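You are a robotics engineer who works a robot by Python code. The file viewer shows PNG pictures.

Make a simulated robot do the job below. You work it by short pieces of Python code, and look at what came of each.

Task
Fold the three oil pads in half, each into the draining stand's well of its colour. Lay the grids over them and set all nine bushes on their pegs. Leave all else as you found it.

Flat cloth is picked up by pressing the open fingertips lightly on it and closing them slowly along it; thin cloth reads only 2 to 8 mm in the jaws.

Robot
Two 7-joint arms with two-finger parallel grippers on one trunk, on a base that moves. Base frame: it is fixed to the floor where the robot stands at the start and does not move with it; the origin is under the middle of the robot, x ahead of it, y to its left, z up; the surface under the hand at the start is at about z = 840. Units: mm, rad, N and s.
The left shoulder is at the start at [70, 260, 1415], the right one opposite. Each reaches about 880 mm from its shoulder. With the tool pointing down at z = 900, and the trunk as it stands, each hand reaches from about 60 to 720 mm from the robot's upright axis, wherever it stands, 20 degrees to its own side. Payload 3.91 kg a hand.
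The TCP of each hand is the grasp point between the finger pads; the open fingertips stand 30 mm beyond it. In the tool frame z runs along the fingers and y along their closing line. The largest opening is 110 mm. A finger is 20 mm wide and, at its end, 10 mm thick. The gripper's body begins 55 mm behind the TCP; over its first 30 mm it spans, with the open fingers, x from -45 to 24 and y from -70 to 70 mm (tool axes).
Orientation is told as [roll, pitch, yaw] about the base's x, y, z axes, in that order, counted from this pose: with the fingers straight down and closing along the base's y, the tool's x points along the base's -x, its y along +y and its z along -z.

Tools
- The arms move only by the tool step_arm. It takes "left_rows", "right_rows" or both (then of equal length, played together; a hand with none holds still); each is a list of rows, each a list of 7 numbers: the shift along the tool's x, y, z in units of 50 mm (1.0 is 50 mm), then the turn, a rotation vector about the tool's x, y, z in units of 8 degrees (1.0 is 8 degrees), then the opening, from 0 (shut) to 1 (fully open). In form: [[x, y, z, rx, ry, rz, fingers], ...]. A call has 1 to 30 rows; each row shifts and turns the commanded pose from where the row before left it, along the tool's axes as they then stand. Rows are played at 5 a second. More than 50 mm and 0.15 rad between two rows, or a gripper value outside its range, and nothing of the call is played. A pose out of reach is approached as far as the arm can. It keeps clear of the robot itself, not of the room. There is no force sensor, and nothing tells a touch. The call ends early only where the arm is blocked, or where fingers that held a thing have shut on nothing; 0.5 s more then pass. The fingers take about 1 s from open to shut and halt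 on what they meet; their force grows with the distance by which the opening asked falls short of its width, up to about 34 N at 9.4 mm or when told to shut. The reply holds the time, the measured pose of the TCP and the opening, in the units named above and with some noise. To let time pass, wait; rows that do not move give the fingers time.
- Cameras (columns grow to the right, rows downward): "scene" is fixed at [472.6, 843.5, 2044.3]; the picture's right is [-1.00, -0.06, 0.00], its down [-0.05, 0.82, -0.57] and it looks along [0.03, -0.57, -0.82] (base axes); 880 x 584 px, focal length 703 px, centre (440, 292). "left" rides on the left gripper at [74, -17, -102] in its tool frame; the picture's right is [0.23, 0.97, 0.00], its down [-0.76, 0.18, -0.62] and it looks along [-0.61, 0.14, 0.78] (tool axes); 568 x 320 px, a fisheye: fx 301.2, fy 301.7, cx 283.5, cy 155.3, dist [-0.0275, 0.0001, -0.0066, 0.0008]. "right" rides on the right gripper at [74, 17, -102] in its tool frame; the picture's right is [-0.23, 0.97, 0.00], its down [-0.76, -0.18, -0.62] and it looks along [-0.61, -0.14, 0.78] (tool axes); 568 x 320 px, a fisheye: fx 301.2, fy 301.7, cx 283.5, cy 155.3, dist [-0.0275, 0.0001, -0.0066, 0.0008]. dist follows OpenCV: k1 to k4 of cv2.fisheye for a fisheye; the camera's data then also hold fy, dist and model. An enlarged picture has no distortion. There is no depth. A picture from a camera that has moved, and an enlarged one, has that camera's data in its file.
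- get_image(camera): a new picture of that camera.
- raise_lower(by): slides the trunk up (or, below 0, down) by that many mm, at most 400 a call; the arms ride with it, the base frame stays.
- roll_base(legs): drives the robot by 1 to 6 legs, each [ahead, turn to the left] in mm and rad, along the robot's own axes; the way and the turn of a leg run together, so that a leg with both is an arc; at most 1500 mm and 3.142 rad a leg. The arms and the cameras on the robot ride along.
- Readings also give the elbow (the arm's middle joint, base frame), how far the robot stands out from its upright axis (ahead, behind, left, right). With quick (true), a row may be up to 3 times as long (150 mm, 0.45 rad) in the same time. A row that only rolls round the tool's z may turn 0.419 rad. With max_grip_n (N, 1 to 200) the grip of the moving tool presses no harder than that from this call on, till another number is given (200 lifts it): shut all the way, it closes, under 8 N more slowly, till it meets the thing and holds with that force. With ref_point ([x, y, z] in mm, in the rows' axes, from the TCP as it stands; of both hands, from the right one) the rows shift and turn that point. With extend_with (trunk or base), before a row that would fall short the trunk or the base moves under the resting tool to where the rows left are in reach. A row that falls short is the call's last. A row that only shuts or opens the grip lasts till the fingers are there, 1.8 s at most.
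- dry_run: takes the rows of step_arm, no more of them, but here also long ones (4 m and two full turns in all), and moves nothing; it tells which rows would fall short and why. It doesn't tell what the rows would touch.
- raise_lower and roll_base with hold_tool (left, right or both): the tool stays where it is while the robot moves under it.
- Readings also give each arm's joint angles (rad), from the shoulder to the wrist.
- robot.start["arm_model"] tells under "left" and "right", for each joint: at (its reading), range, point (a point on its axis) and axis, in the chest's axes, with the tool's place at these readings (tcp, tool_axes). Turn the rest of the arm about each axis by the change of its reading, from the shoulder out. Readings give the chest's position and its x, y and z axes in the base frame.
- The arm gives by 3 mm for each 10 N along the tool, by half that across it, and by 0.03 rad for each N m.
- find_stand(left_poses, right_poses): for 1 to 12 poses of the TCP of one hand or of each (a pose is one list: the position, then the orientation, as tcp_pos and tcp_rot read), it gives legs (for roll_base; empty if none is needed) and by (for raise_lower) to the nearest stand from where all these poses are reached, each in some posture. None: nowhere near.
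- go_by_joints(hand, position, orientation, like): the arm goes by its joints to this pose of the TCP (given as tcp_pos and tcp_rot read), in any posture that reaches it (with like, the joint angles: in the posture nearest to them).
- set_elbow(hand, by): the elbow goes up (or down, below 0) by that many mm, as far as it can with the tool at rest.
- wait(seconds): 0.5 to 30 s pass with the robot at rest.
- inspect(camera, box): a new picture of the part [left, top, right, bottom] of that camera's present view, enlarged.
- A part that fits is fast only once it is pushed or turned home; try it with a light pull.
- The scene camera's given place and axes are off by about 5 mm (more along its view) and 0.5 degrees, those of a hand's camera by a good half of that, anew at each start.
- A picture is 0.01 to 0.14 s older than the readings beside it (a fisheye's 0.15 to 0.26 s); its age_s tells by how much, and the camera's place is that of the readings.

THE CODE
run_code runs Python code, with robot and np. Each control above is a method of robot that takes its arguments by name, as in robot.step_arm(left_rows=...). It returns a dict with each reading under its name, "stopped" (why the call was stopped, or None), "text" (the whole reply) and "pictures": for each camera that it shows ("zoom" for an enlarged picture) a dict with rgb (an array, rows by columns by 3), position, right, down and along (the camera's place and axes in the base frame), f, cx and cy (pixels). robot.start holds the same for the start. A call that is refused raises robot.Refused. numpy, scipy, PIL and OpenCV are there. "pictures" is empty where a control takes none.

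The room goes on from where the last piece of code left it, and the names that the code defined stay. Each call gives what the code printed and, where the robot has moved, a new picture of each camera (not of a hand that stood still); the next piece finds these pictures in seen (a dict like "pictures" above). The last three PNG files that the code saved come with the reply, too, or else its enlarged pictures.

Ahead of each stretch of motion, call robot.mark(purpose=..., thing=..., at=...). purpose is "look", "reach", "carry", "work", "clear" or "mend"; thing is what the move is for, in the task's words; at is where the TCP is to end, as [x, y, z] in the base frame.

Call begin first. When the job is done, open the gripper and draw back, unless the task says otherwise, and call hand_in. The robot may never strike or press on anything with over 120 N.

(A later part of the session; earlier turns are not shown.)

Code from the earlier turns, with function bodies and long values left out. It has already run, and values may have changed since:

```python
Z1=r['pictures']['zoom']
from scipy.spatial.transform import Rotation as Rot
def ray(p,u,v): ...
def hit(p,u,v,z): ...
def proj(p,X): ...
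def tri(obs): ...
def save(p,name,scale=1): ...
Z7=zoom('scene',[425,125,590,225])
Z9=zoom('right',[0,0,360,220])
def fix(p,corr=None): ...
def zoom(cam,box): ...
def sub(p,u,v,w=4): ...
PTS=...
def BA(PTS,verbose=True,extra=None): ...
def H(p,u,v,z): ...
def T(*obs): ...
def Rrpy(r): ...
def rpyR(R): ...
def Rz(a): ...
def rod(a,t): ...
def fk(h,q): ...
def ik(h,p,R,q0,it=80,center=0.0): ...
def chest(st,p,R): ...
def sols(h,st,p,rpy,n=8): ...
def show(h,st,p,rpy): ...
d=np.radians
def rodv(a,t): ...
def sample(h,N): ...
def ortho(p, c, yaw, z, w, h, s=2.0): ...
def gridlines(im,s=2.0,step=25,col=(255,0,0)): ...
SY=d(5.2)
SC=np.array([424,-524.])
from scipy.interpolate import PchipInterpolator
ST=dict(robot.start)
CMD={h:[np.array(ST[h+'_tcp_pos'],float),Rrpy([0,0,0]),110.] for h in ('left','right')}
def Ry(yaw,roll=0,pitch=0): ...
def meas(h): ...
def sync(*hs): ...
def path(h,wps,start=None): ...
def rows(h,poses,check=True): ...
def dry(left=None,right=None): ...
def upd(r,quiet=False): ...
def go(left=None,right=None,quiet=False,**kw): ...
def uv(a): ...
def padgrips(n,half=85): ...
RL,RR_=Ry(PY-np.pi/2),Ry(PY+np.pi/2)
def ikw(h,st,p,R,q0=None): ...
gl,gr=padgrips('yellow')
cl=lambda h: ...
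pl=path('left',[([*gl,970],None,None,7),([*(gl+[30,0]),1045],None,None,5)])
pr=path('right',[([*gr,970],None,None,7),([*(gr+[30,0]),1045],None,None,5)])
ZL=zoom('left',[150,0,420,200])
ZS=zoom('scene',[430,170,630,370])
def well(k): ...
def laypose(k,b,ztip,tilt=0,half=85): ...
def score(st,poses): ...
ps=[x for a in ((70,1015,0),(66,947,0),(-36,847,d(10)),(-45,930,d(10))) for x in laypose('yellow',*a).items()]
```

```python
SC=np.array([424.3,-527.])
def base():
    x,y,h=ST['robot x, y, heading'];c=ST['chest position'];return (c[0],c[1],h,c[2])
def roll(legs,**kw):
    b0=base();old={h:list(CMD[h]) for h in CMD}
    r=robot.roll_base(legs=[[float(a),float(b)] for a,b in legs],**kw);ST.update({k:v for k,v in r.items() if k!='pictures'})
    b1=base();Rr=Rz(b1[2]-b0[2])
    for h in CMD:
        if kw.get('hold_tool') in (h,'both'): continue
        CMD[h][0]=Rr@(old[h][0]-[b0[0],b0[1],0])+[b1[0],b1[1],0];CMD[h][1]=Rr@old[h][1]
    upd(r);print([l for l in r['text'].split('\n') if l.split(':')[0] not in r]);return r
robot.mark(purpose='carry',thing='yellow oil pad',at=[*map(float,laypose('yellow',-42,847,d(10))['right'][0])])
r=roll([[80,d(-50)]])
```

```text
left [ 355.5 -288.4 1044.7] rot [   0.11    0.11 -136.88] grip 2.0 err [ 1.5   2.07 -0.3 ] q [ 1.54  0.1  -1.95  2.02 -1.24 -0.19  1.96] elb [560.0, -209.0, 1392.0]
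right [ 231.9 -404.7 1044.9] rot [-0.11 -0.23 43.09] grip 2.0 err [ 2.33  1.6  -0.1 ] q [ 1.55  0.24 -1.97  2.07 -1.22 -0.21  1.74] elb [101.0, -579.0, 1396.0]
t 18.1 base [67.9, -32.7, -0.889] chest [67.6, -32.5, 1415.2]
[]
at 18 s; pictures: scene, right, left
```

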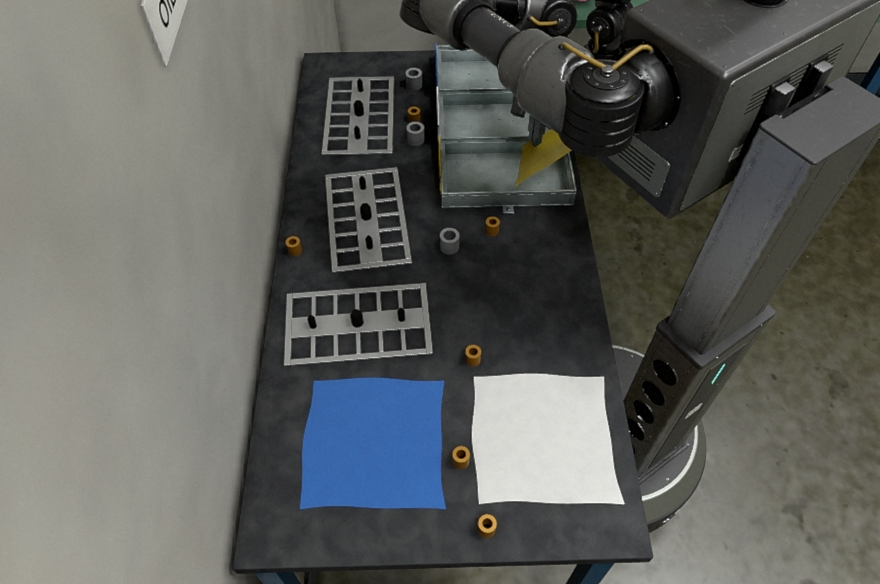

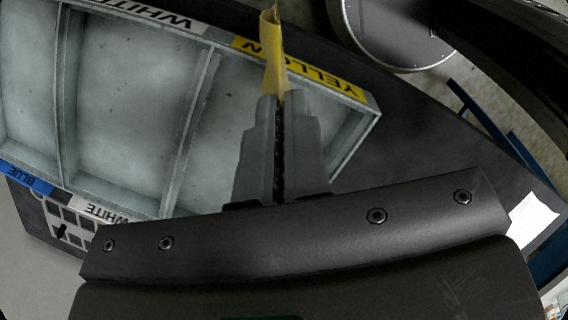

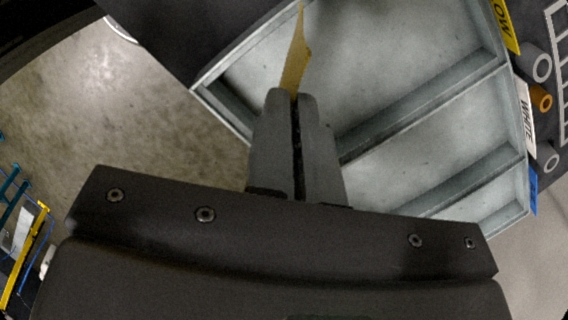

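```python
sync()
def base():
    c=ST['chest position'];a=ST['chest axes'][0];return (c[0],c[1],float(np.arctan2(a[1],a[0])),c[2])
print(base())
def keep(c):
    p=dict(seen[c]);p['cam']=c;return p
L2,R2,S2=keep('left'),keep('right'),keep('scene')
ZR2=zoom('right',[0,0,400,230]);ZL5=zoom('left',[170,0,568,260])
save(gridlines(ortho(R2,SC,SY,889,580,340,2.2),2.2),'stand.png')
save(gridlines(ortho(L2,SC,SY,889,580,340,2.2),2.2),'stand2.png')
save(gridlines(ortho(ZL5,SC,SY,889,580,340,2.2),2.2),'stand3.png')
```

```text
(67.6, -32.5, -0.8854045301132408, 1415.2)
at 19 s; pictures: stand.png, stand2.png, stand3.png
```

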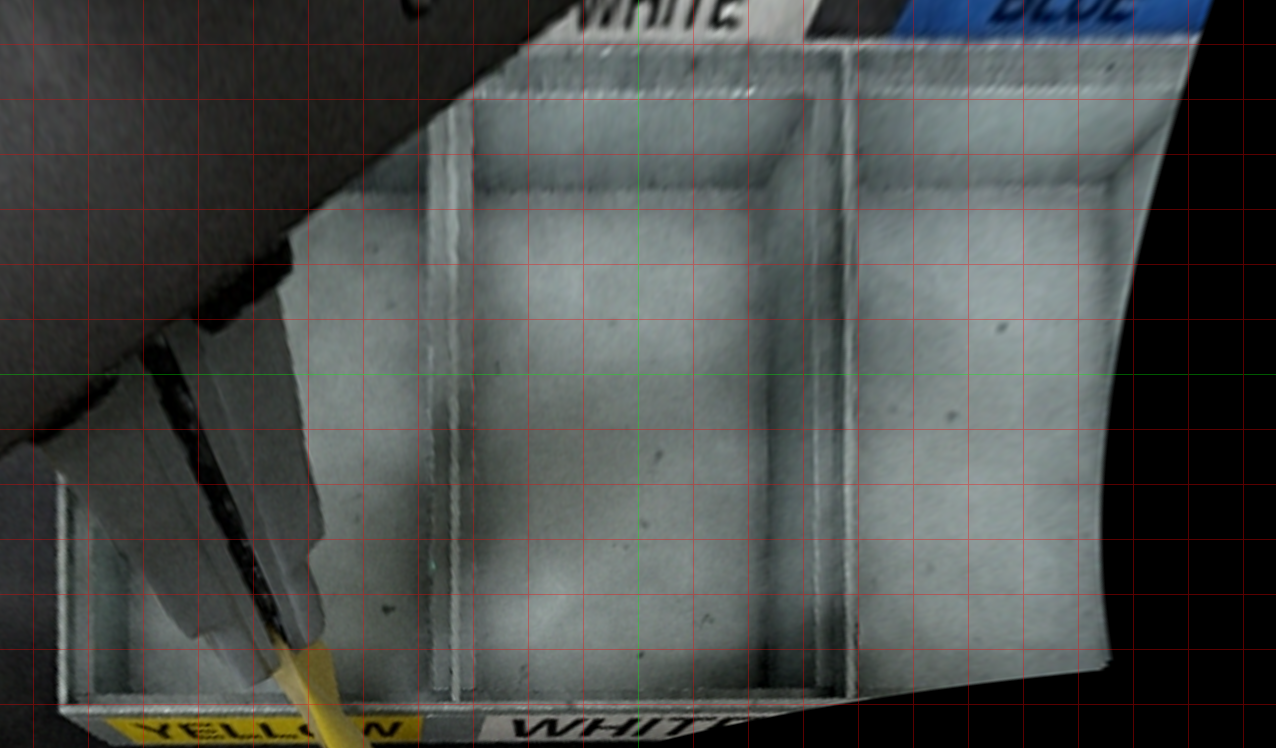

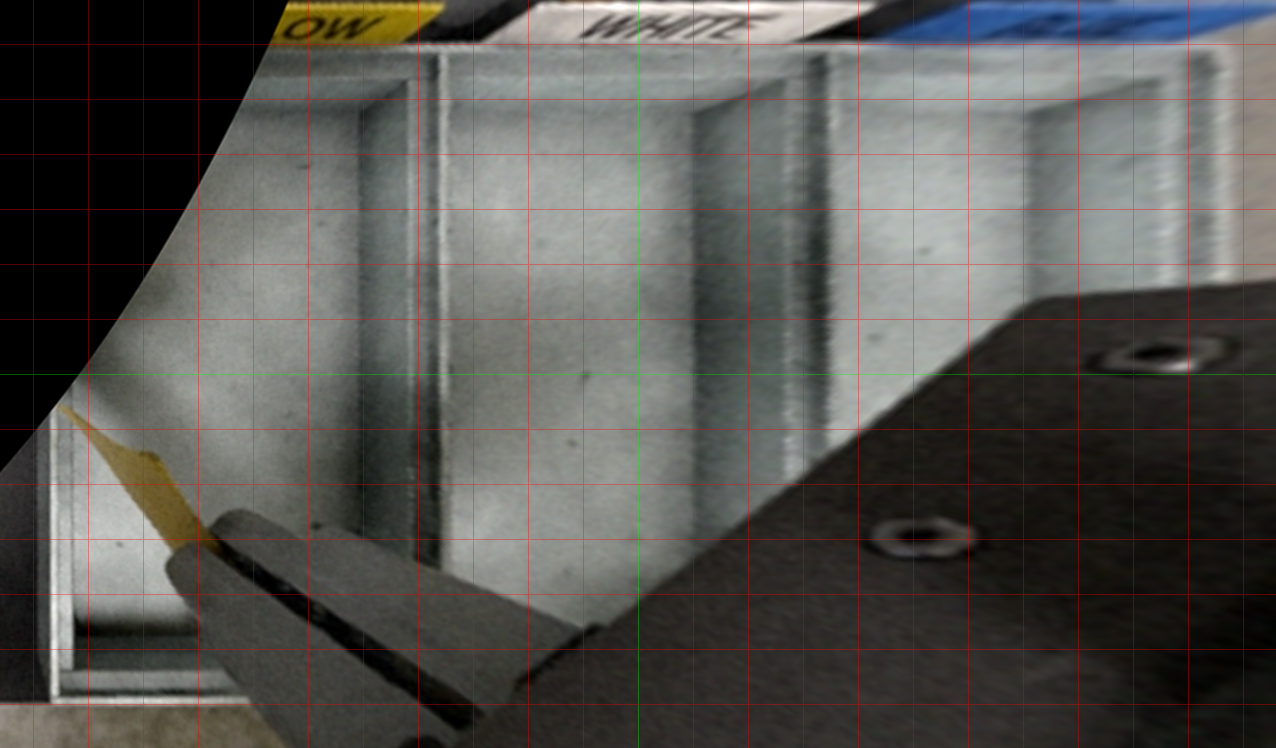

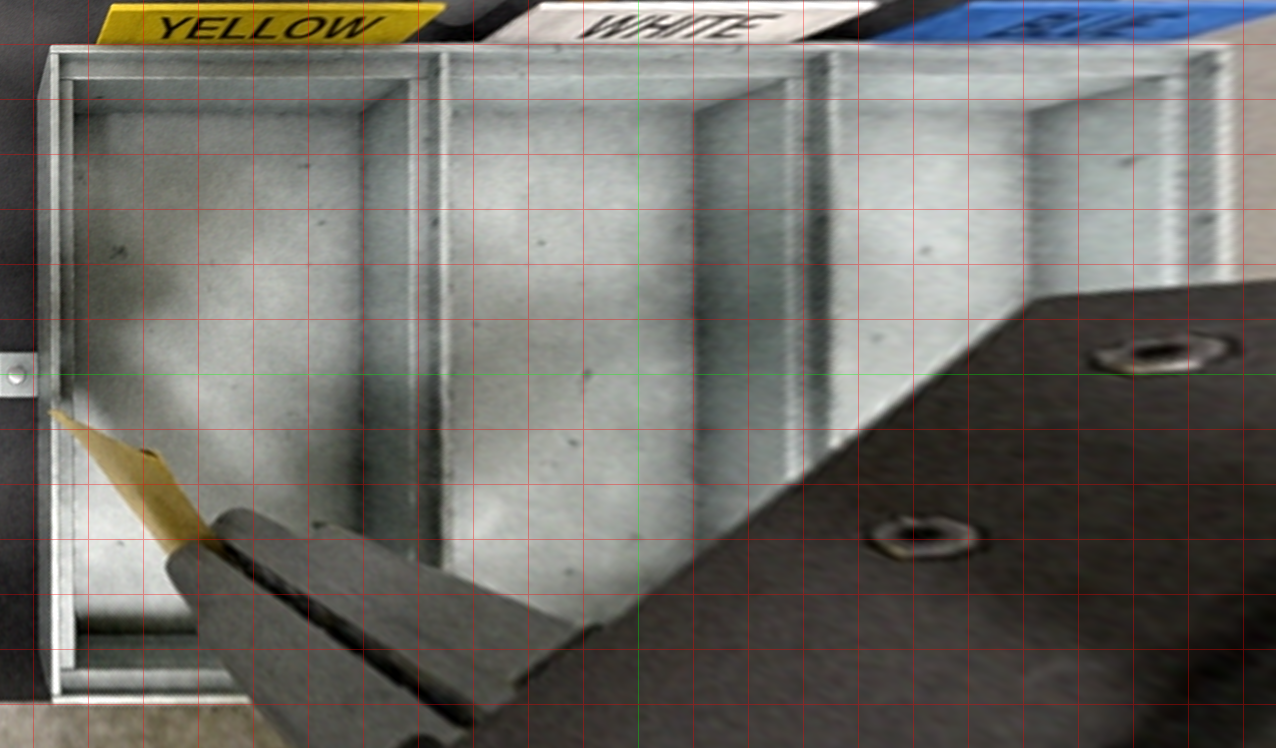

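```python
def oo(p,j,i,c,yaw,z,w=580,h=340,s=2.2):
    u,v=uv(yaw);X=np.r_[np.array(c)+(h/2-i/s)*u+(w/2-j/s)*v,z];q=proj(fix(p),X);return (p,float(q[0]),float(q[1]))
n=lambda p,j,i: oo(p,j,i,SC,SY,889)
o=lambda p,j,i: oo(p,j,i,[424,-524],SY,889.5)
PTS['s++'][0].append(n(ZL5,51,46))
PTS['s-+']=([n(ZL5,52,701),n(R2,59,711),(Z7,806,375)],None)
PTS['st1'][0].extend([n(ZL5,319,524),n(R2,388,609)])
PTS['bolt'][0].append(n(ZL5,16,376))
PTS['st3']=([o(Z1,582,363),o(Z9,595,365),n(ZL5,586,374),n(R2,658,455)],None)
PTS['st4']=([o(Z1,568,439),o(Z9,582,431),n(ZL5,573,442),n(R2,644,523)],None)
PTS['st5']=([o(Z1,563,586),o(Z9,579,556),n(ZL5,569,572),n(R2,640,655)],None)
PTS['st6']=([o(Z9,927,242),n(ZL5,925,250),n(R2,1002,327)],None)
PTS['st7']=([o(Z9,879,328),n(ZL5,877,337),n(R2,952,415)],None)
W=BA(PTS)
save(np.vstack([gridlines(ortho(p,SC,SY,889,580,340,1.6),1.6) for p in (R2,ZL5)]),'stand.png')
```

```text
{'scene': array([-0.14, -0.54,  3.45,  0.56, -0.48, -0.4 ]), 'left': array([-2.38,  0.26,  0.09, -0.02,  0.19,  0.03]), 'right': array([-1.08, -0.26, -0.41,  0.13,  0.14, -0.05])} table 840.1298459437824 bushtop 871.1574710580937 cost 16.08278594685418
y++ [470.3 107.9 841. ] [array([-0.5, -0.6]), array([ 0.1, -0.3]), array([0.2, 0.1]), array([ 0.1, -0.3])]
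y+- [ 490.6 -140.6  840.7] [array([-0.3, -0.2]), array([0.8, 0.6])]
w+- [458.6 186.5 841.4] [array([-0.3,  0.2]), array([-0.3,  0.1]), array([-0.4, -0.3])]
w++ [438.3 434.3 841.5] [array([-0. ,  0.2]), array([-0.3, -0.5])]
b-+ [494.7 446.6 840.7] [array([-0.1, -0.3]), array([0.7, 0.4])]
b+- [764.8 217.  841.2] [array([0.1, 0.1]), array([-0.1,  0.1])]
oA [461.6 149.2 871.3] [array([-0.2,  1.5]), array([0.3, 1.6]), array([-1.8,  0.2])]
oB [473.3 358.6 871.2] [array([0.6, 0.1]), array([-0.3,  0.7])]
oC [423.3 475.7 871.1] [array([ 0. , -0.2]), array([0.3, 0.5])]
gA [ 524.5 -132.8  879.1] [array([ 0. , -0.1]), array([0.1, 0.2])]
oD [ 433.5 -184.5  871.1] [array([-0.1,  0.2]), array([ 0. , -0.2])]
bolt [ 398.4 -249.2  845.3] [array([-0.3,  0. ]), array([-0.5, -0.1]), array([ 0.2, -0.3]), array([ 0.1, -0.3])]
g1-+ [541.3 141.7 845.4] [array([-0.3, -0.4]), array([-0. ,  0.2]), array([-0.2, -1.3]), array([ 0.1, -0.4])]
g1-- [568.8 -26.5 844.4] [array([-0.2, -0.1]), array([ 0. , -0.3])]
s++ [ 550.1 -247.7  887.7] [array([1.3, 0.7]), array([-1.5,  0.6]), array([-0.1,  1.9]), array([ 0.5, -0.2])]
st1 [ 332.8 -419.   841.5] [array([-0.3,  0.2]), array([-0.6,  0.3]), array([-0.7,  0. ]), array([ 0.6, -0.1])]
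st2 [ 328.  -337.7  842.5] [array([ 0.2, -0.1]), array([0.2, 0.1])]
b-- [514.6 199.  841.1] [array([-0.3, -0.6]), array([-0.1, -0.4])]
y-+ [219.8  90.  841.4] [array([1.4, 0.1]), array([0.4, 0. ])]
s-+ [ 249.5 -276.7  885.4] [array([-0. ,  0.4]), array([-0.2,  0.3]), array([0.1, 0.1])]
st3 [ 427.  -554.8  841.7] [array([-0.4, -0.5]), array([ 0.1, -0.1]), array([-0.3,  0.1]), array([ 0.5, -0.2])]
st4 [ 390.3 -550.9  842.1] [array([-0. , -0.3]), array([0. , 0.1]), array([-0.1, -0. ]), array([ 0.3, -0.2])]
st5 [ 320.9 -556.1  841.3] [array([-0.3, -0.4]), array([ 0.2, -0.4]), array([ 0.2, -0.1]), array([-0. , -0.1])]
st6 [ 511.5 -730.9  841.3] [array([-0.1,  0. ]), array([ 0.2, -0.1]), array([ 0.2, -0.2])]
st7 [ 461.9 -708.2  842. ] [array([-0.1,  0.2]), array([ 0.1, -0.1]), array([ 0.3, -0.2])]
at 19 s; pictures: stand.png
```

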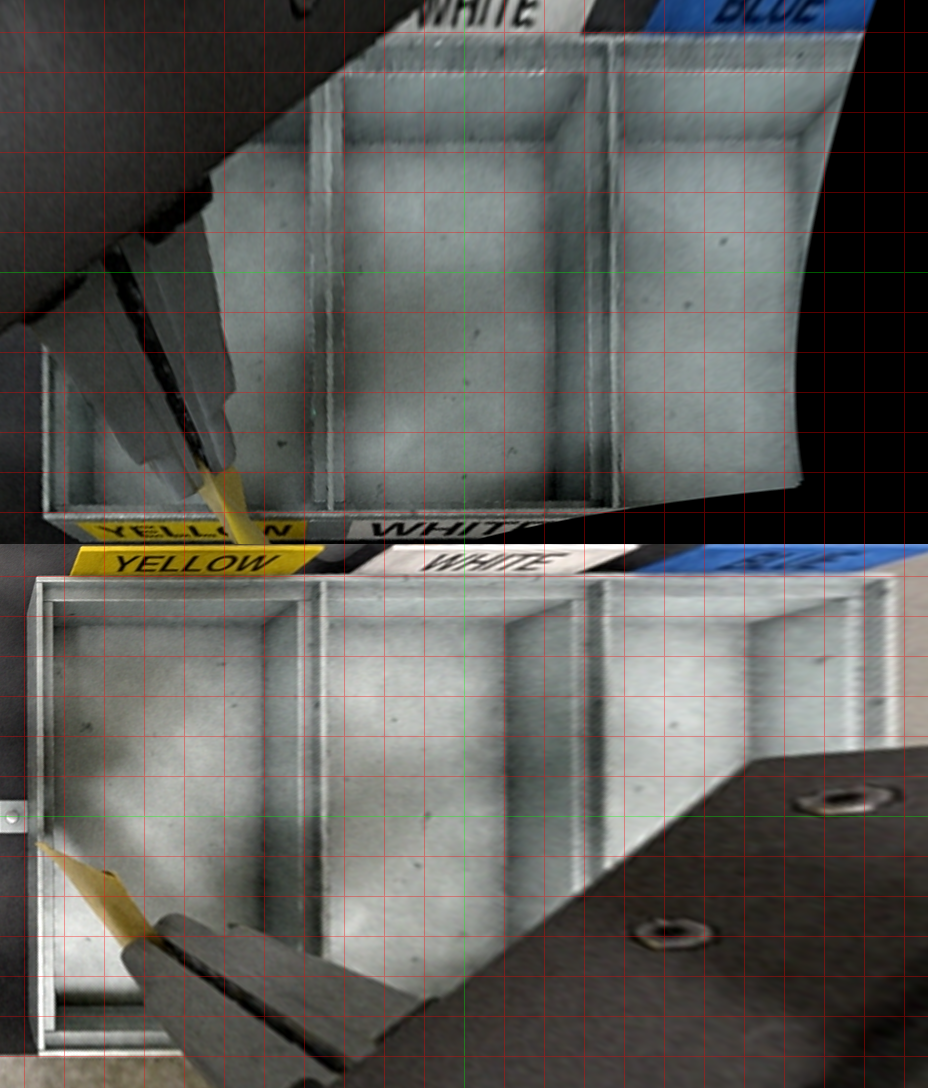

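```python
SC=np.array([424.8,-531.5])
def well(k): return SC+uv(SY)[1]*180*{'yellow':1,'white':0,'blue':-1}[k]
def pairstate():
    tl=CMD['left'][0]+30*CMD['left'][1][:,2];tr=CMD['right'][0]+30*CMD['right'][1][:,2];c=(tl+tr)/2;dv=tl-tr
    tilt=np.arcsin(np.cross([0,0,-1],CMD['right'][1][:,2])@dv/np.linalg.norm(dv))
    return np.r_[c,np.arctan2(dv[1],dv[0]),tilt,np.linalg.norm(dv)/2,CMD['left'][2]]
def pairposes(s):
    u=np.r_[uv(s[3])[0],0];out={}
    for h,sg in (('left',1),('right',-1)):
        R=Rot.from_rotvec(u*s[4]).as_matrix()@Ry(s[3]-np.pi if h=='left' else s[3])
        out[h]=(s[:3]+sg*s[5]*u-30*R[:,2],R,float(s[6]))
    return out
def pairpath(wps):
    S=[pairstate()];t=[0]
    for s,k in wps: S.append(np.array([S[-1][i] if x is None else x for i,x in enumerate(s)],float));t.append(t[-1]+k)
    k=np.arange(1,t[-1]+1);S=np.array(S)
    A=PchipInterpolator(np.r_[-2,t,t[-1]+2],np.vstack([S[0],S,S[-1]]))(k)
    A[:,3]=np.interp(k,t,S[:,3]);A[:,6]=np.interp(k,t,S[:,6])
    P=[pairposes(a) for a in A];return [p['left'] for p in P],[p['right'] for p in P]
def ws(k,b,ztip,tilt=0,g=None,a=0):
    u,v=uv(SY);return [*(well(k)+b*v+a*u),ztip,SY,d(tilt),None,g]
print(pairstate())
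pl,pr=pairpath([(ws('yellow',68,1012),9),(ws('yellow',68,965),4),(ws('yellow',60,948,1),2),(ws('yellow',-40,847,10),10)])
dry(pl,pr)
pl,pr=pairpath([(ws('yellow',68,1012),9),(ws('yellow',68,965),4)])
r=go(pl,pr)
ZL=zoom('left',[120,0,450,220]);ZR=zoom('right',[120,0,450,220]);ZS=zoom('scene',[420,80,600,230])
```

```text
[ 293.8 -346.5 1014.8    0.8   -0.    84.8    0. ]
every row is in reach
left [ 486.8 -275.8  995.2] rot [   0.      0.   -174.81] grip 2.0 err [-0.    1.03  0.2 ] q [ 1.51  0.37 -2.08  1.83 -1.07 -0.19  0.83] elb [628.0, -130.0, 1377.0]
right [ 318.8 -291.4  994.7] rot [0.   0.17 4.98] grip 2.0 err [ 0.95  0.81 -0.3 ] q [ 1.42 -0.15 -1.99  1.75 -1.21 -0.21  2.5 ] elb [208.0, -477.0, 1348.0]
t 22.2 base [67.9, -32.7, -0.889] chest [68.1, -31.5, 1415.5]
at 22 s; pictures: scene, right, left, 044_zoom.png, 045_zoom.png, 046_zoom.png
```

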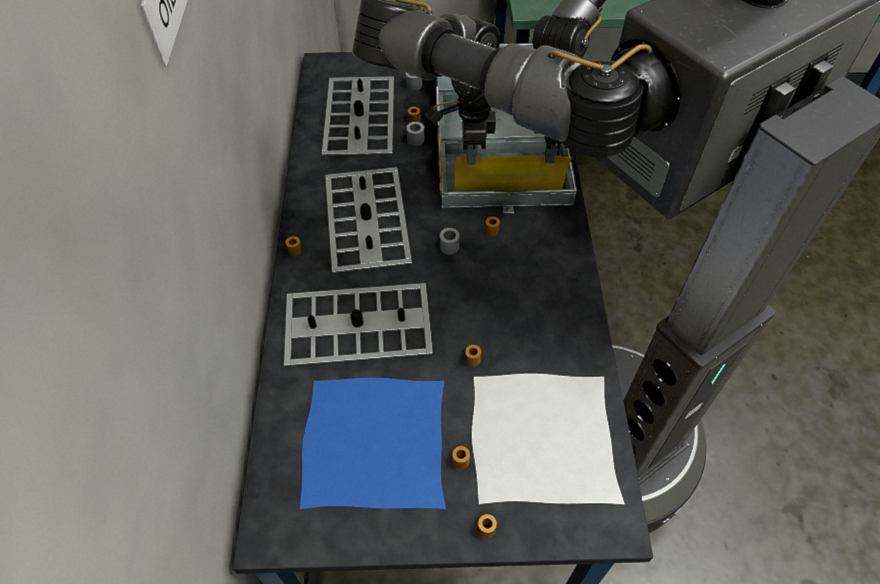

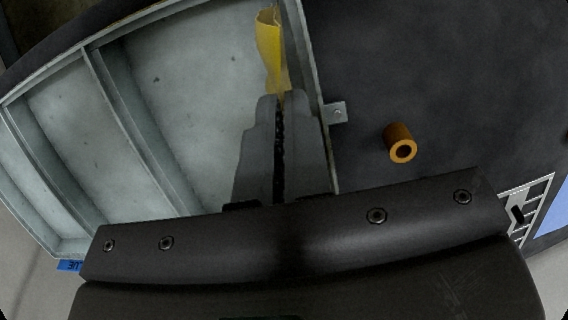

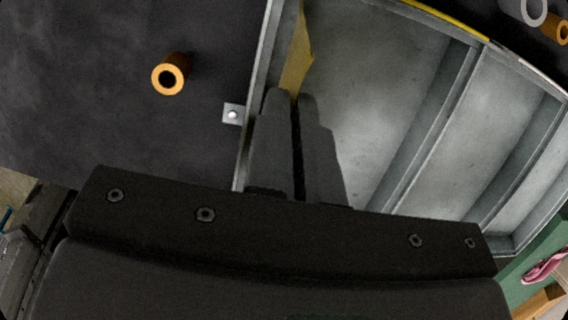

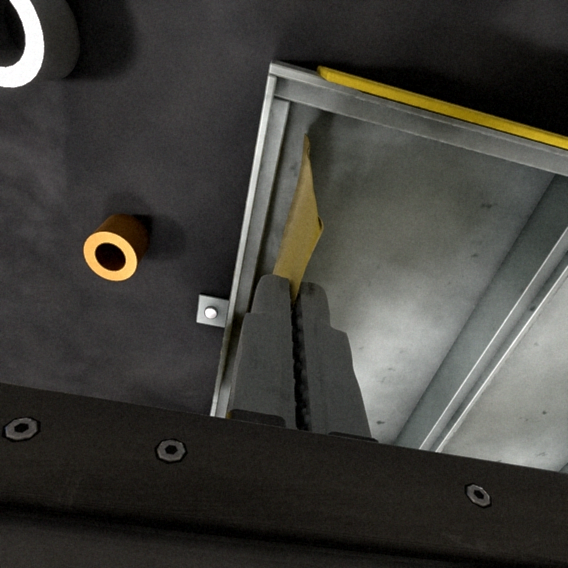

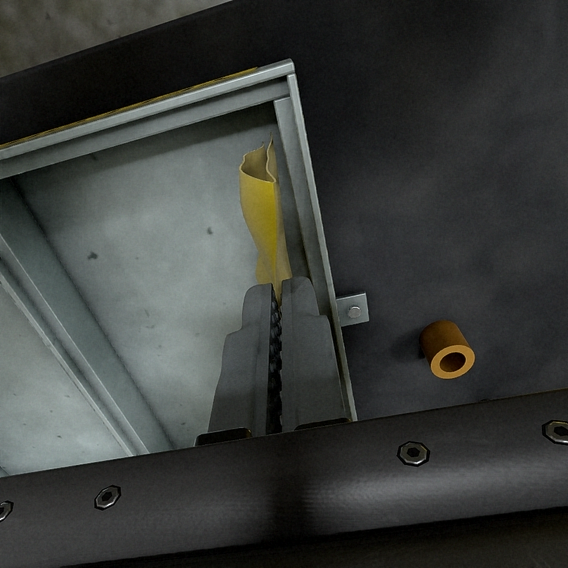

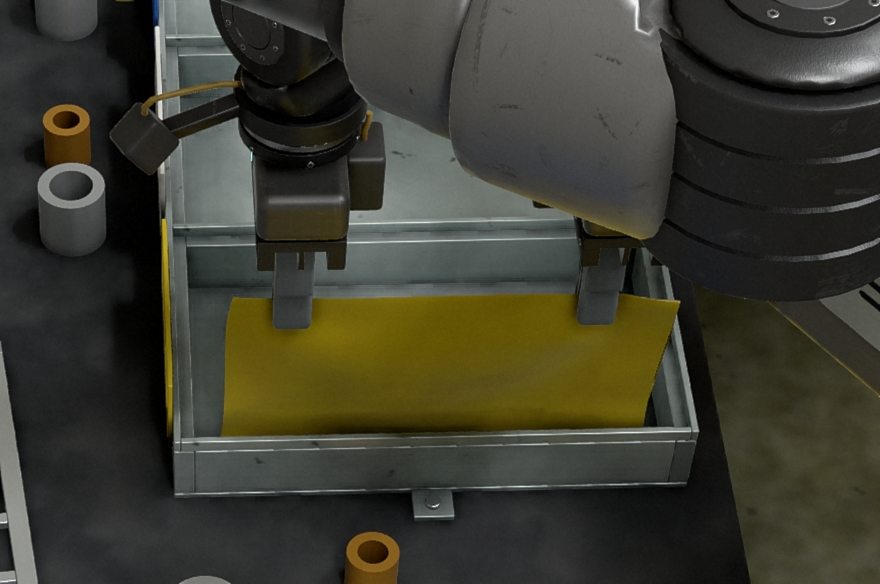

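```python
pl,pr=pairpath([(ws('yellow',60,946,1,a=2),3),(ws('yellow',-40,848,10,a=3),11)])
r=go(pl,pr)
ZL=zoom('left',[100,0,450,220]);ZR=zoom('right',[120,0,470,220]);ZS=zoom('scene',[420,80,600,230])
```

```text
left [ 499.6 -388.9  878.4] rot [  -9.68   -0.11 -174.81] grip 2.0 err [-0.45  0.4   0.86] q [ 1.24 -0.13 -2.27  0.66 -1.05  0.32  0.37] elb [474.0, -235.0, 1274.0]
right [ 331.5 -403.5  878.3] rot [9.68 0.   5.33] grip 2.0 err [0.41 1.18 0.76] q [ 1.25 -0.   -2.13  1.24 -0.89  0.03  1.88] elb [156.0, -507.0, 1281.0]
t 25.6 base [67.9, -32.7, -0.889] chest [68.0, -31.5, 1414.7]
at 26 s; pictures: scene, right, left, 049_zoom.png, 050_zoom.png, 051_zoom.png
```

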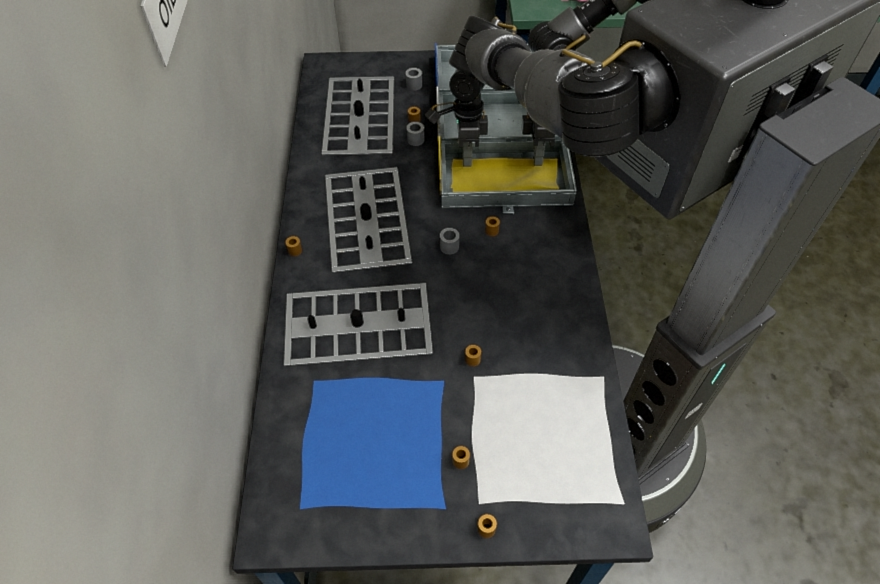

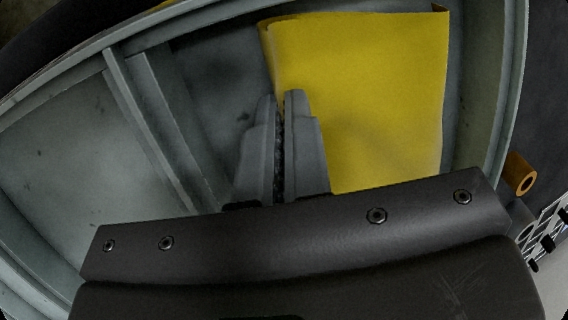

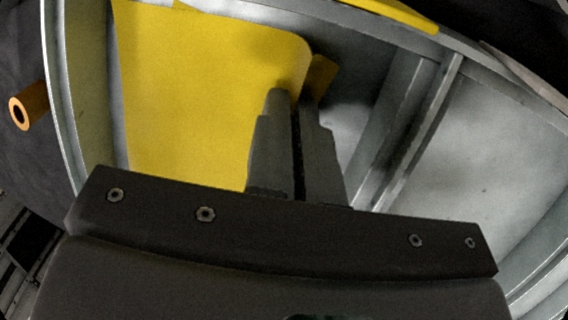

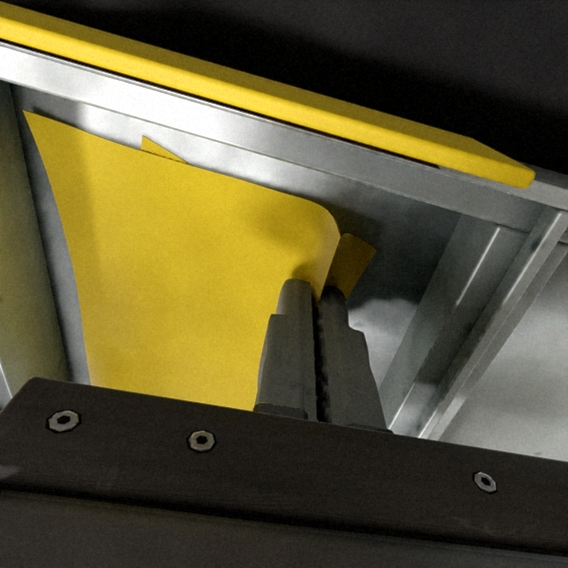

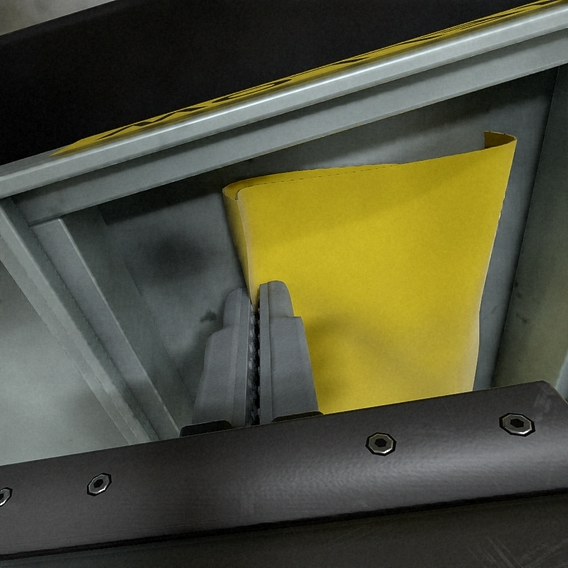

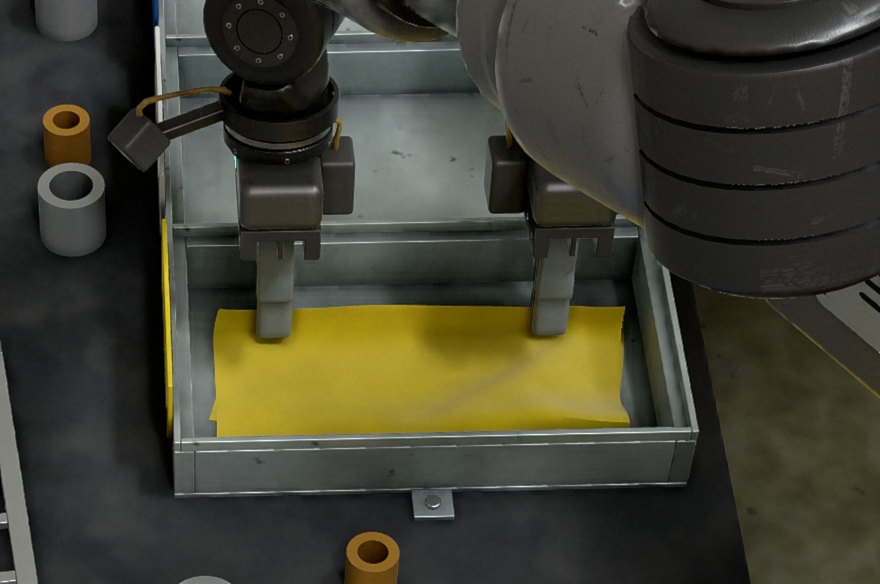

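```python
robot.mark(purpose='mend',thing='yellow oil pad',at=[*map(float,laypose('yellow',-43,848,d(10))['right'][0])])
def lay(k,a=3): return [(ws(k,70,962,0,a=a),3),(ws(k,35,942,2,a=a),3),(ws(k,5,912,5,a=a),4),(ws(k,-22,878,8,a=a),4),(ws(k,-43,849,10,a=a),4)]
up=[(ws('yellow',10,920,5,a=3),4),(ws('yellow',65,1003,0,a=3),5),(ws('yellow',110,1003,0,a=3),3),(ws('yellow',108,972,0,a=3),3)]
pl,pr=pairpath(up+[(s,2) for s,k in lay('yellow')]);dry(pl,pr)
pl,pr=pairpath(up)
r=go(pl,pr)
ZL=zoom('left',[100,0,450,220]);ZR=zoom('right',[120,0,470,220]);ZS=zoom('scene',[420,100,600,250])
```

```text
every row is in reach
left [ 486.1 -235.3 1001.8] rot [   0.      0.11 -174.98] grip 2.0 err [-0.06  1.43 -0.2 ] q [ 1.46  0.48 -1.99  1.98 -1.18 -0.28  0.87] elb [647.0, -95.0, 1362.0]
right [ 317.8 -250.6 1002.2] rot [0.11 0.23 5.33] grip 2.0 err [0.59 1.5  0.2 ] q [ 1.43 -0.24 -1.98  1.78 -1.23 -0.21  2.61] elb [227.0, -450.0, 1351.0]
t 29.0 base [67.9, -32.7, -0.889] chest [68.2, -31.4, 1414.0]
at 29 s; pictures: scene, right, left, 055_zoom.png, 056_zoom.png, 057_zoom.png
```

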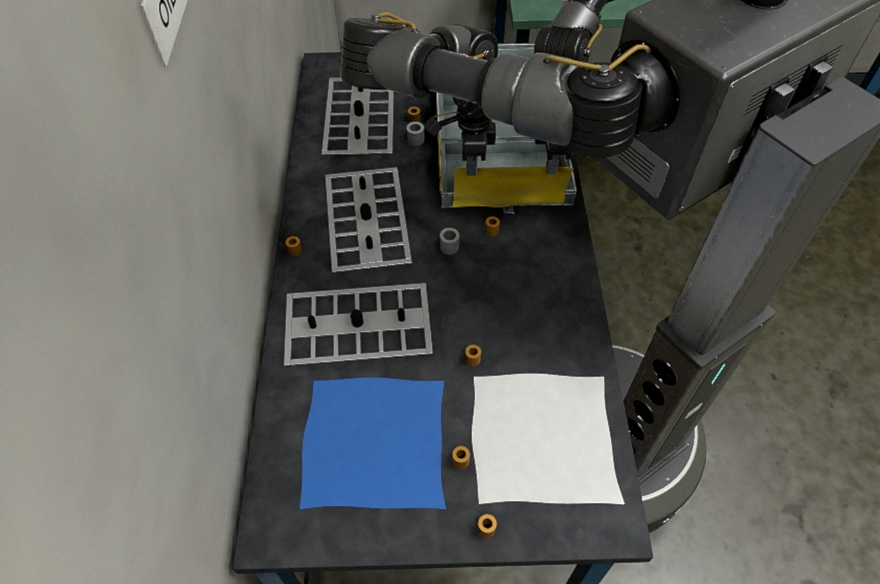

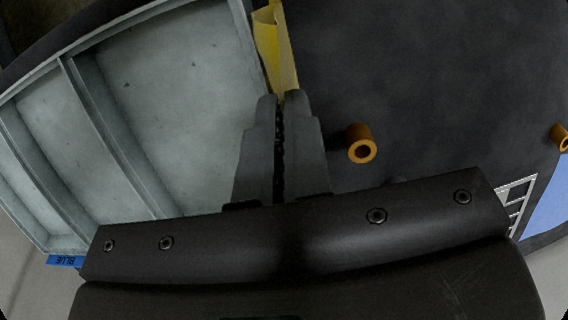

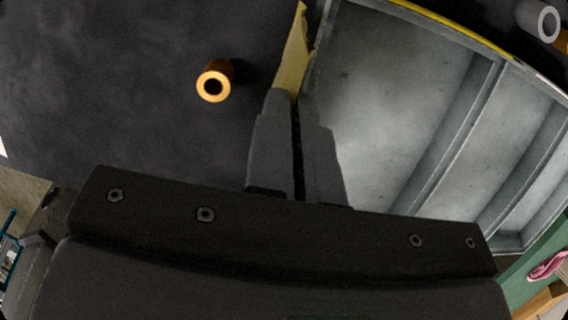

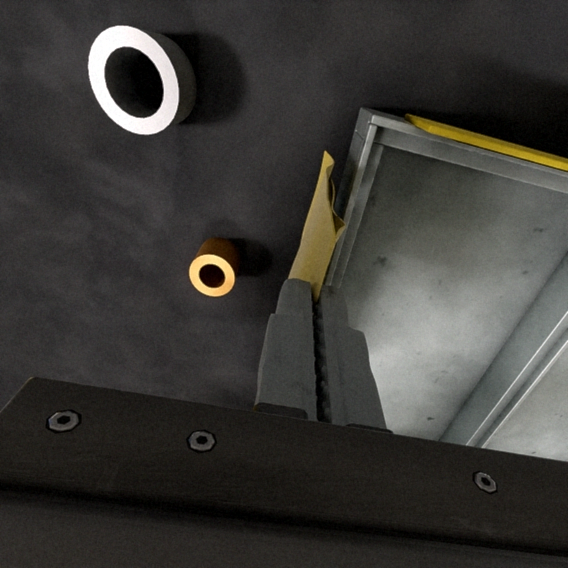

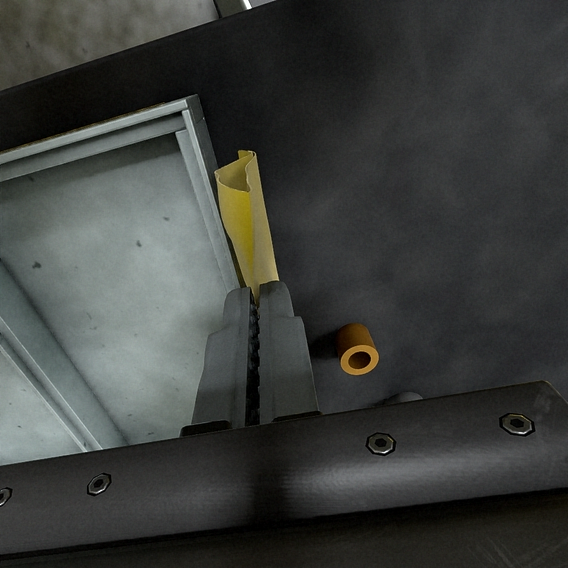

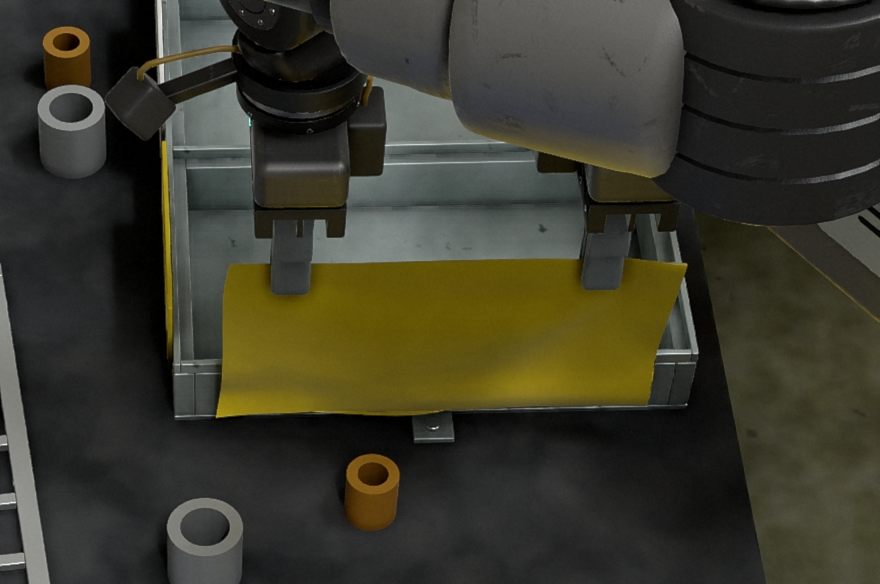

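```python
pl,pr=pairpath(lay('yellow'))
r=go(pl,pr)
ZL=zoom('left',[100,0,450,220]);ZR=zoom('right',[120,0,470,220]);ZS=zoom('scene',[420,100,600,250])
```

```text
left [ 499.6 -391.8  878.8] rot [  -9.91   -0.17 -174.69] grip 2.0 err [-0.72  0.49  0.26] q [ 1.2  -0.15 -2.2   0.56 -1.12  0.29  0.27] elb [464.0, -235.0, 1265.0]
right [ 331.8 -406.7  878.9] rot [9.91 0.11 5.39] grip 2.0 err [0.43 0.97 0.36] q [ 1.25  0.   -2.12  1.22 -0.9   0.04  1.86] elb [155.0, -508.0, 1280.0]
t 33.1 base [67.9, -32.7, -0.889] chest [67.5, -32.0, 1415.2]
at 33 s; pictures: scene, right, left, 060_zoom.png, 061_zoom.png, 062_zoom.png
```

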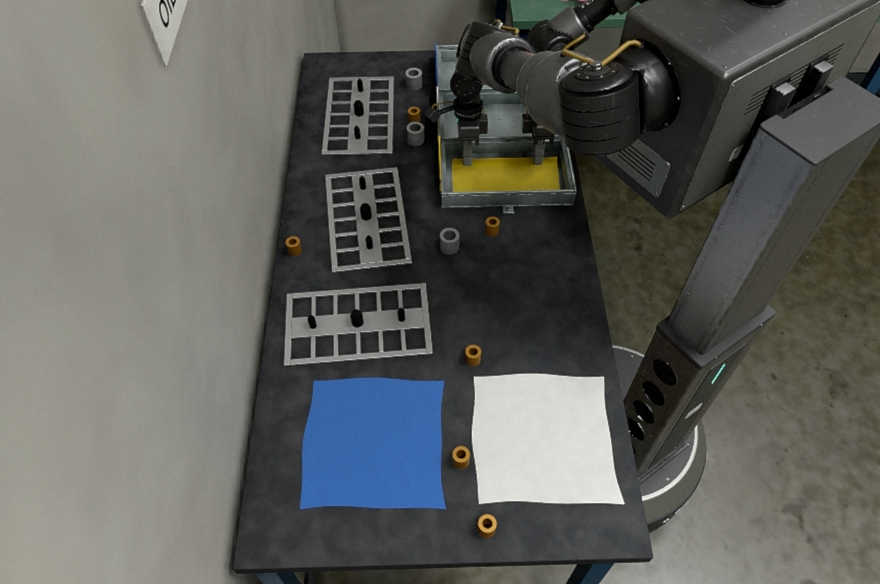

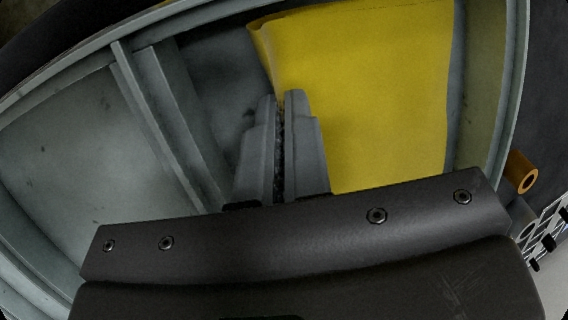

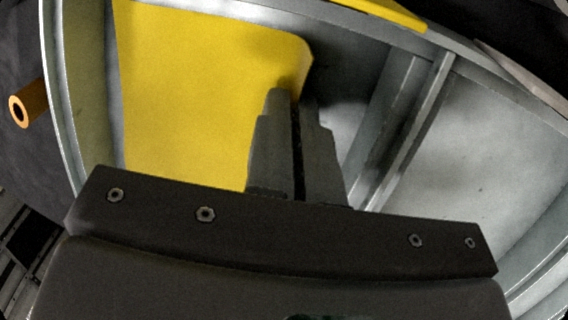

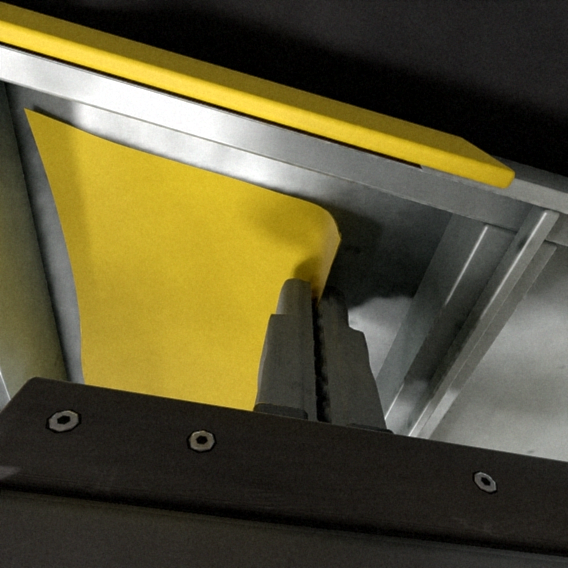

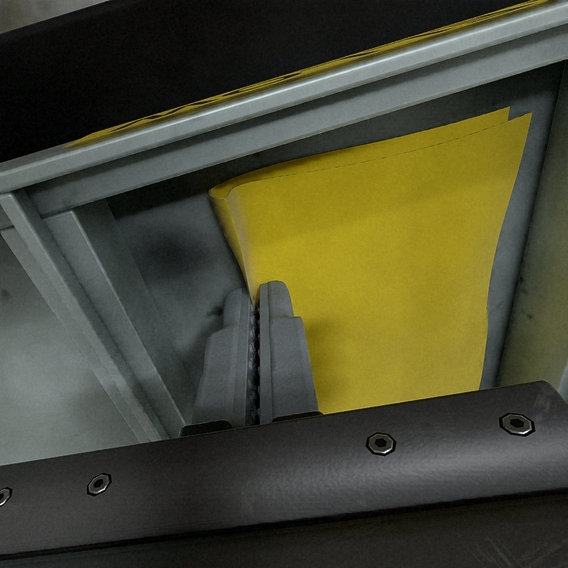

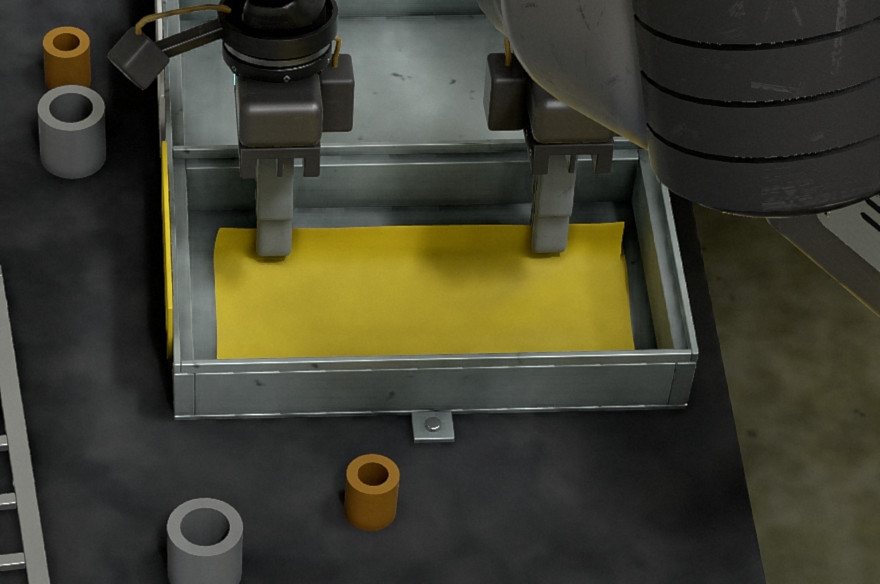

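```python
def after(b,legs):
    x,y,h,z=b
    for a,t in legs:
        c=a if abs(t)<1e-6 else a*np.sin(t/2)/(t/2)
        x+=c*np.cos(h+t/2);y+=c*np.sin(h+t/2);h+=t
    return (x,y,h,z)
def back(b1,p,R):
    """pose now that becomes (p,R) once the base stands at b1"""
    b0=base();Q=Rz(b0[2]-b1[2]);return Q@(np.array(p,float)-[b1[0],b1[1],b1[3]])+[b0[0],b0[1],b0[3]],Q@R
def release(k,a=3): return [(ws(k,-43,849,10,g=16,a=a),2),(ws(k,-49,862,10,g=16,a=a),3),(ws(k,-55,885,8,g=16,a=a),2),(ws(k,-50,925,4,g=24,a=a),2)]
legs=[[-80,d(89)]];b1=after(base(),legs);print(b1)
gl,gr=padgrips('white')
print(score(b1,[(h,(np.array([*g,z]),R)) for z in (869,1050) for h,g,R in (('left',gl,RL),('right',gr,RR_))]))
pl,pr=pairpath(release('yellow'))
tl,tr=back(b1,[*gl,965],RL),back(b1,[*gr,965],RR_);print(tl[0],tr[0])
pl+=path('left',[(tl[0],tl[1],44,6)],start=pl[-1]);pr+=path('right',[(tr[0],tr[1],44,6)],start=pr[-1])
dry(pl,pr)
robot.mark(purpose='clear',thing='yellow oil pad',at=[*map(float,tr[0])])
r=go(pl,pr)
ZL=zoom('left',[100,0,500,220]);ZR=zoom('right',[60,0,470,220]);ZS=zoom('scene',[420,100,600,250])
```

```text
(np.float64(-4.271445667582242), np.float64(-24.179990620032125), np.float64(0.6681425276068778), 1415.2)
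[0.35, 0.25, 0.3, 0.27]
[ 484.  -348.3  965. ] [ 314.7 -363.1  965. ]
every row is in reach
left [ 483.6 -347.9  965.7] rot [  -0.11    0.   -174.81] grip 44.2 err [-0.43  0.41  0.7 ] q [ 1.39  0.23 -1.96  1.48 -1.13 -0.14  0.65] elb [591.0, -167.0, 1335.0]
right [ 314.4 -362.8  965.3] rot [-0.17 -0.11  5.1 ] grip 44.5 err [-0.28  0.33  0.3 ] q [ 1.41 -0.03 -2.06  1.66 -1.1  -0.21  2.28] elb [174.0, -514.0, 1341.0]
t 41.7 base [67.9, -32.7, -0.889] chest [67.8, -31.9, 1415.5]
at 42 s; pictures: scene, right, left, 066_zoom.png, 067_zoom.png, 068_zoom.png
```

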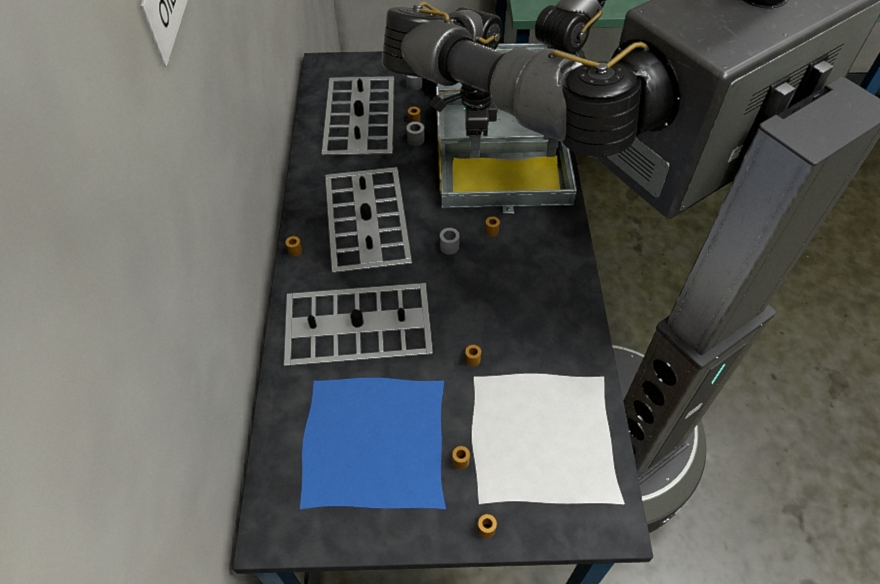

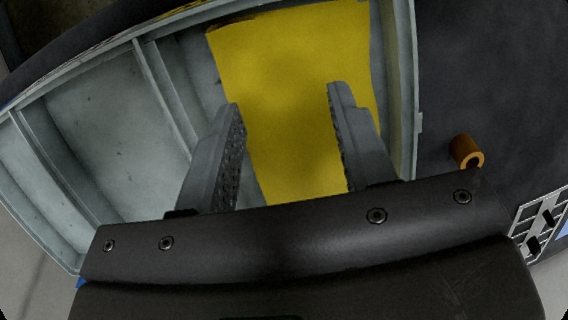

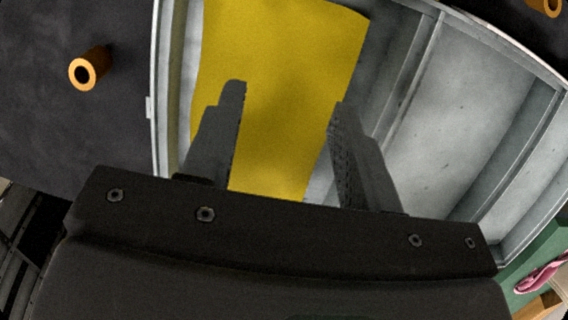

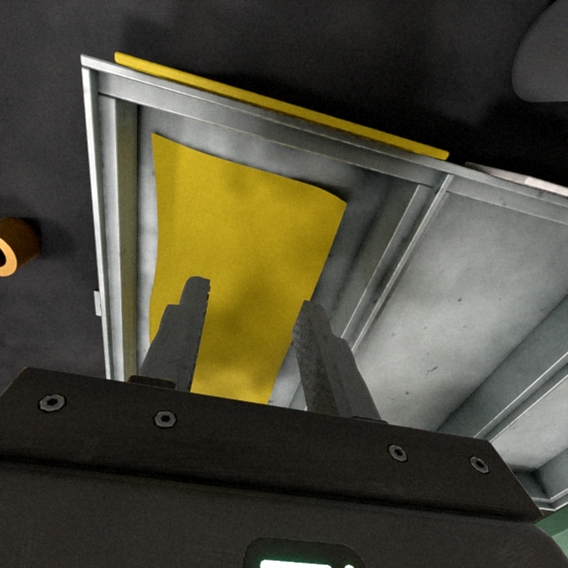

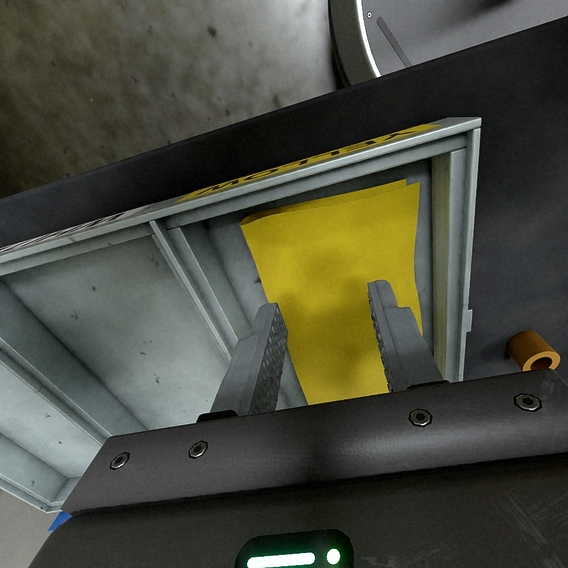

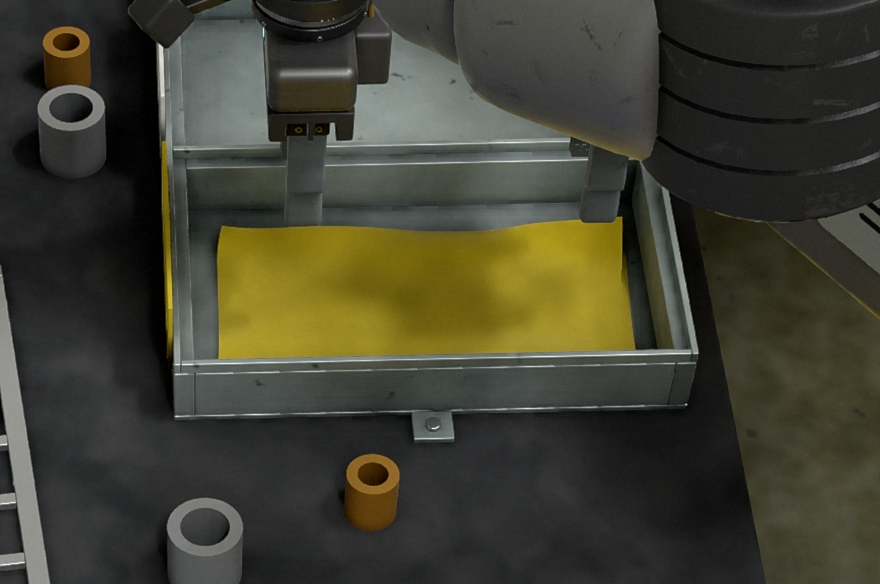

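```python
ZLa,ZRa=ZL,ZR
print('fold corner',T((ZL,347,203),(ZS,220,227)))
robot.mark(purpose='reach',thing='white oil pad',at=[*map(float,gr),869])
r=roll(legs);sync()
print(gl,gr)
ZL=zoom('left',[0,0,568,220]);ZR=zoom('right',[0,0,568,220])
```

```text
fold corner (array([ 531.9, -397.4,  849.9]), [array([ 0.1, -0.7]), array([ 0.6, -0.1])])
left [307.8 394.8 965.4] rot [ -0.11   0.   -84.28] grip 44.2 err [-0.42 -0.11  0.4 ] q [ 1.38  0.23 -1.96  1.48 -1.13 -0.14  0.65] elb [127.0, 500.0, 1335.0]
right [324.5 225.6 965.3] rot [-0.17 -0.11 95.57] grip 44.5 err [ 0.13 -0.08  0.3 ] q [ 1.41 -0.03 -2.06  1.66 -1.1  -0.21  2.27] elb [477.0, 86.0, 1341.0]
t 46.2 base [-6.3, -24.7, 0.694] chest [-4.9, -23.8, 1415.5]
[]
[319.3 386.8] [331.1 217.2]
at 46 s; pictures: scene, right, left, 071_zoom.png, 072_zoom.png
```

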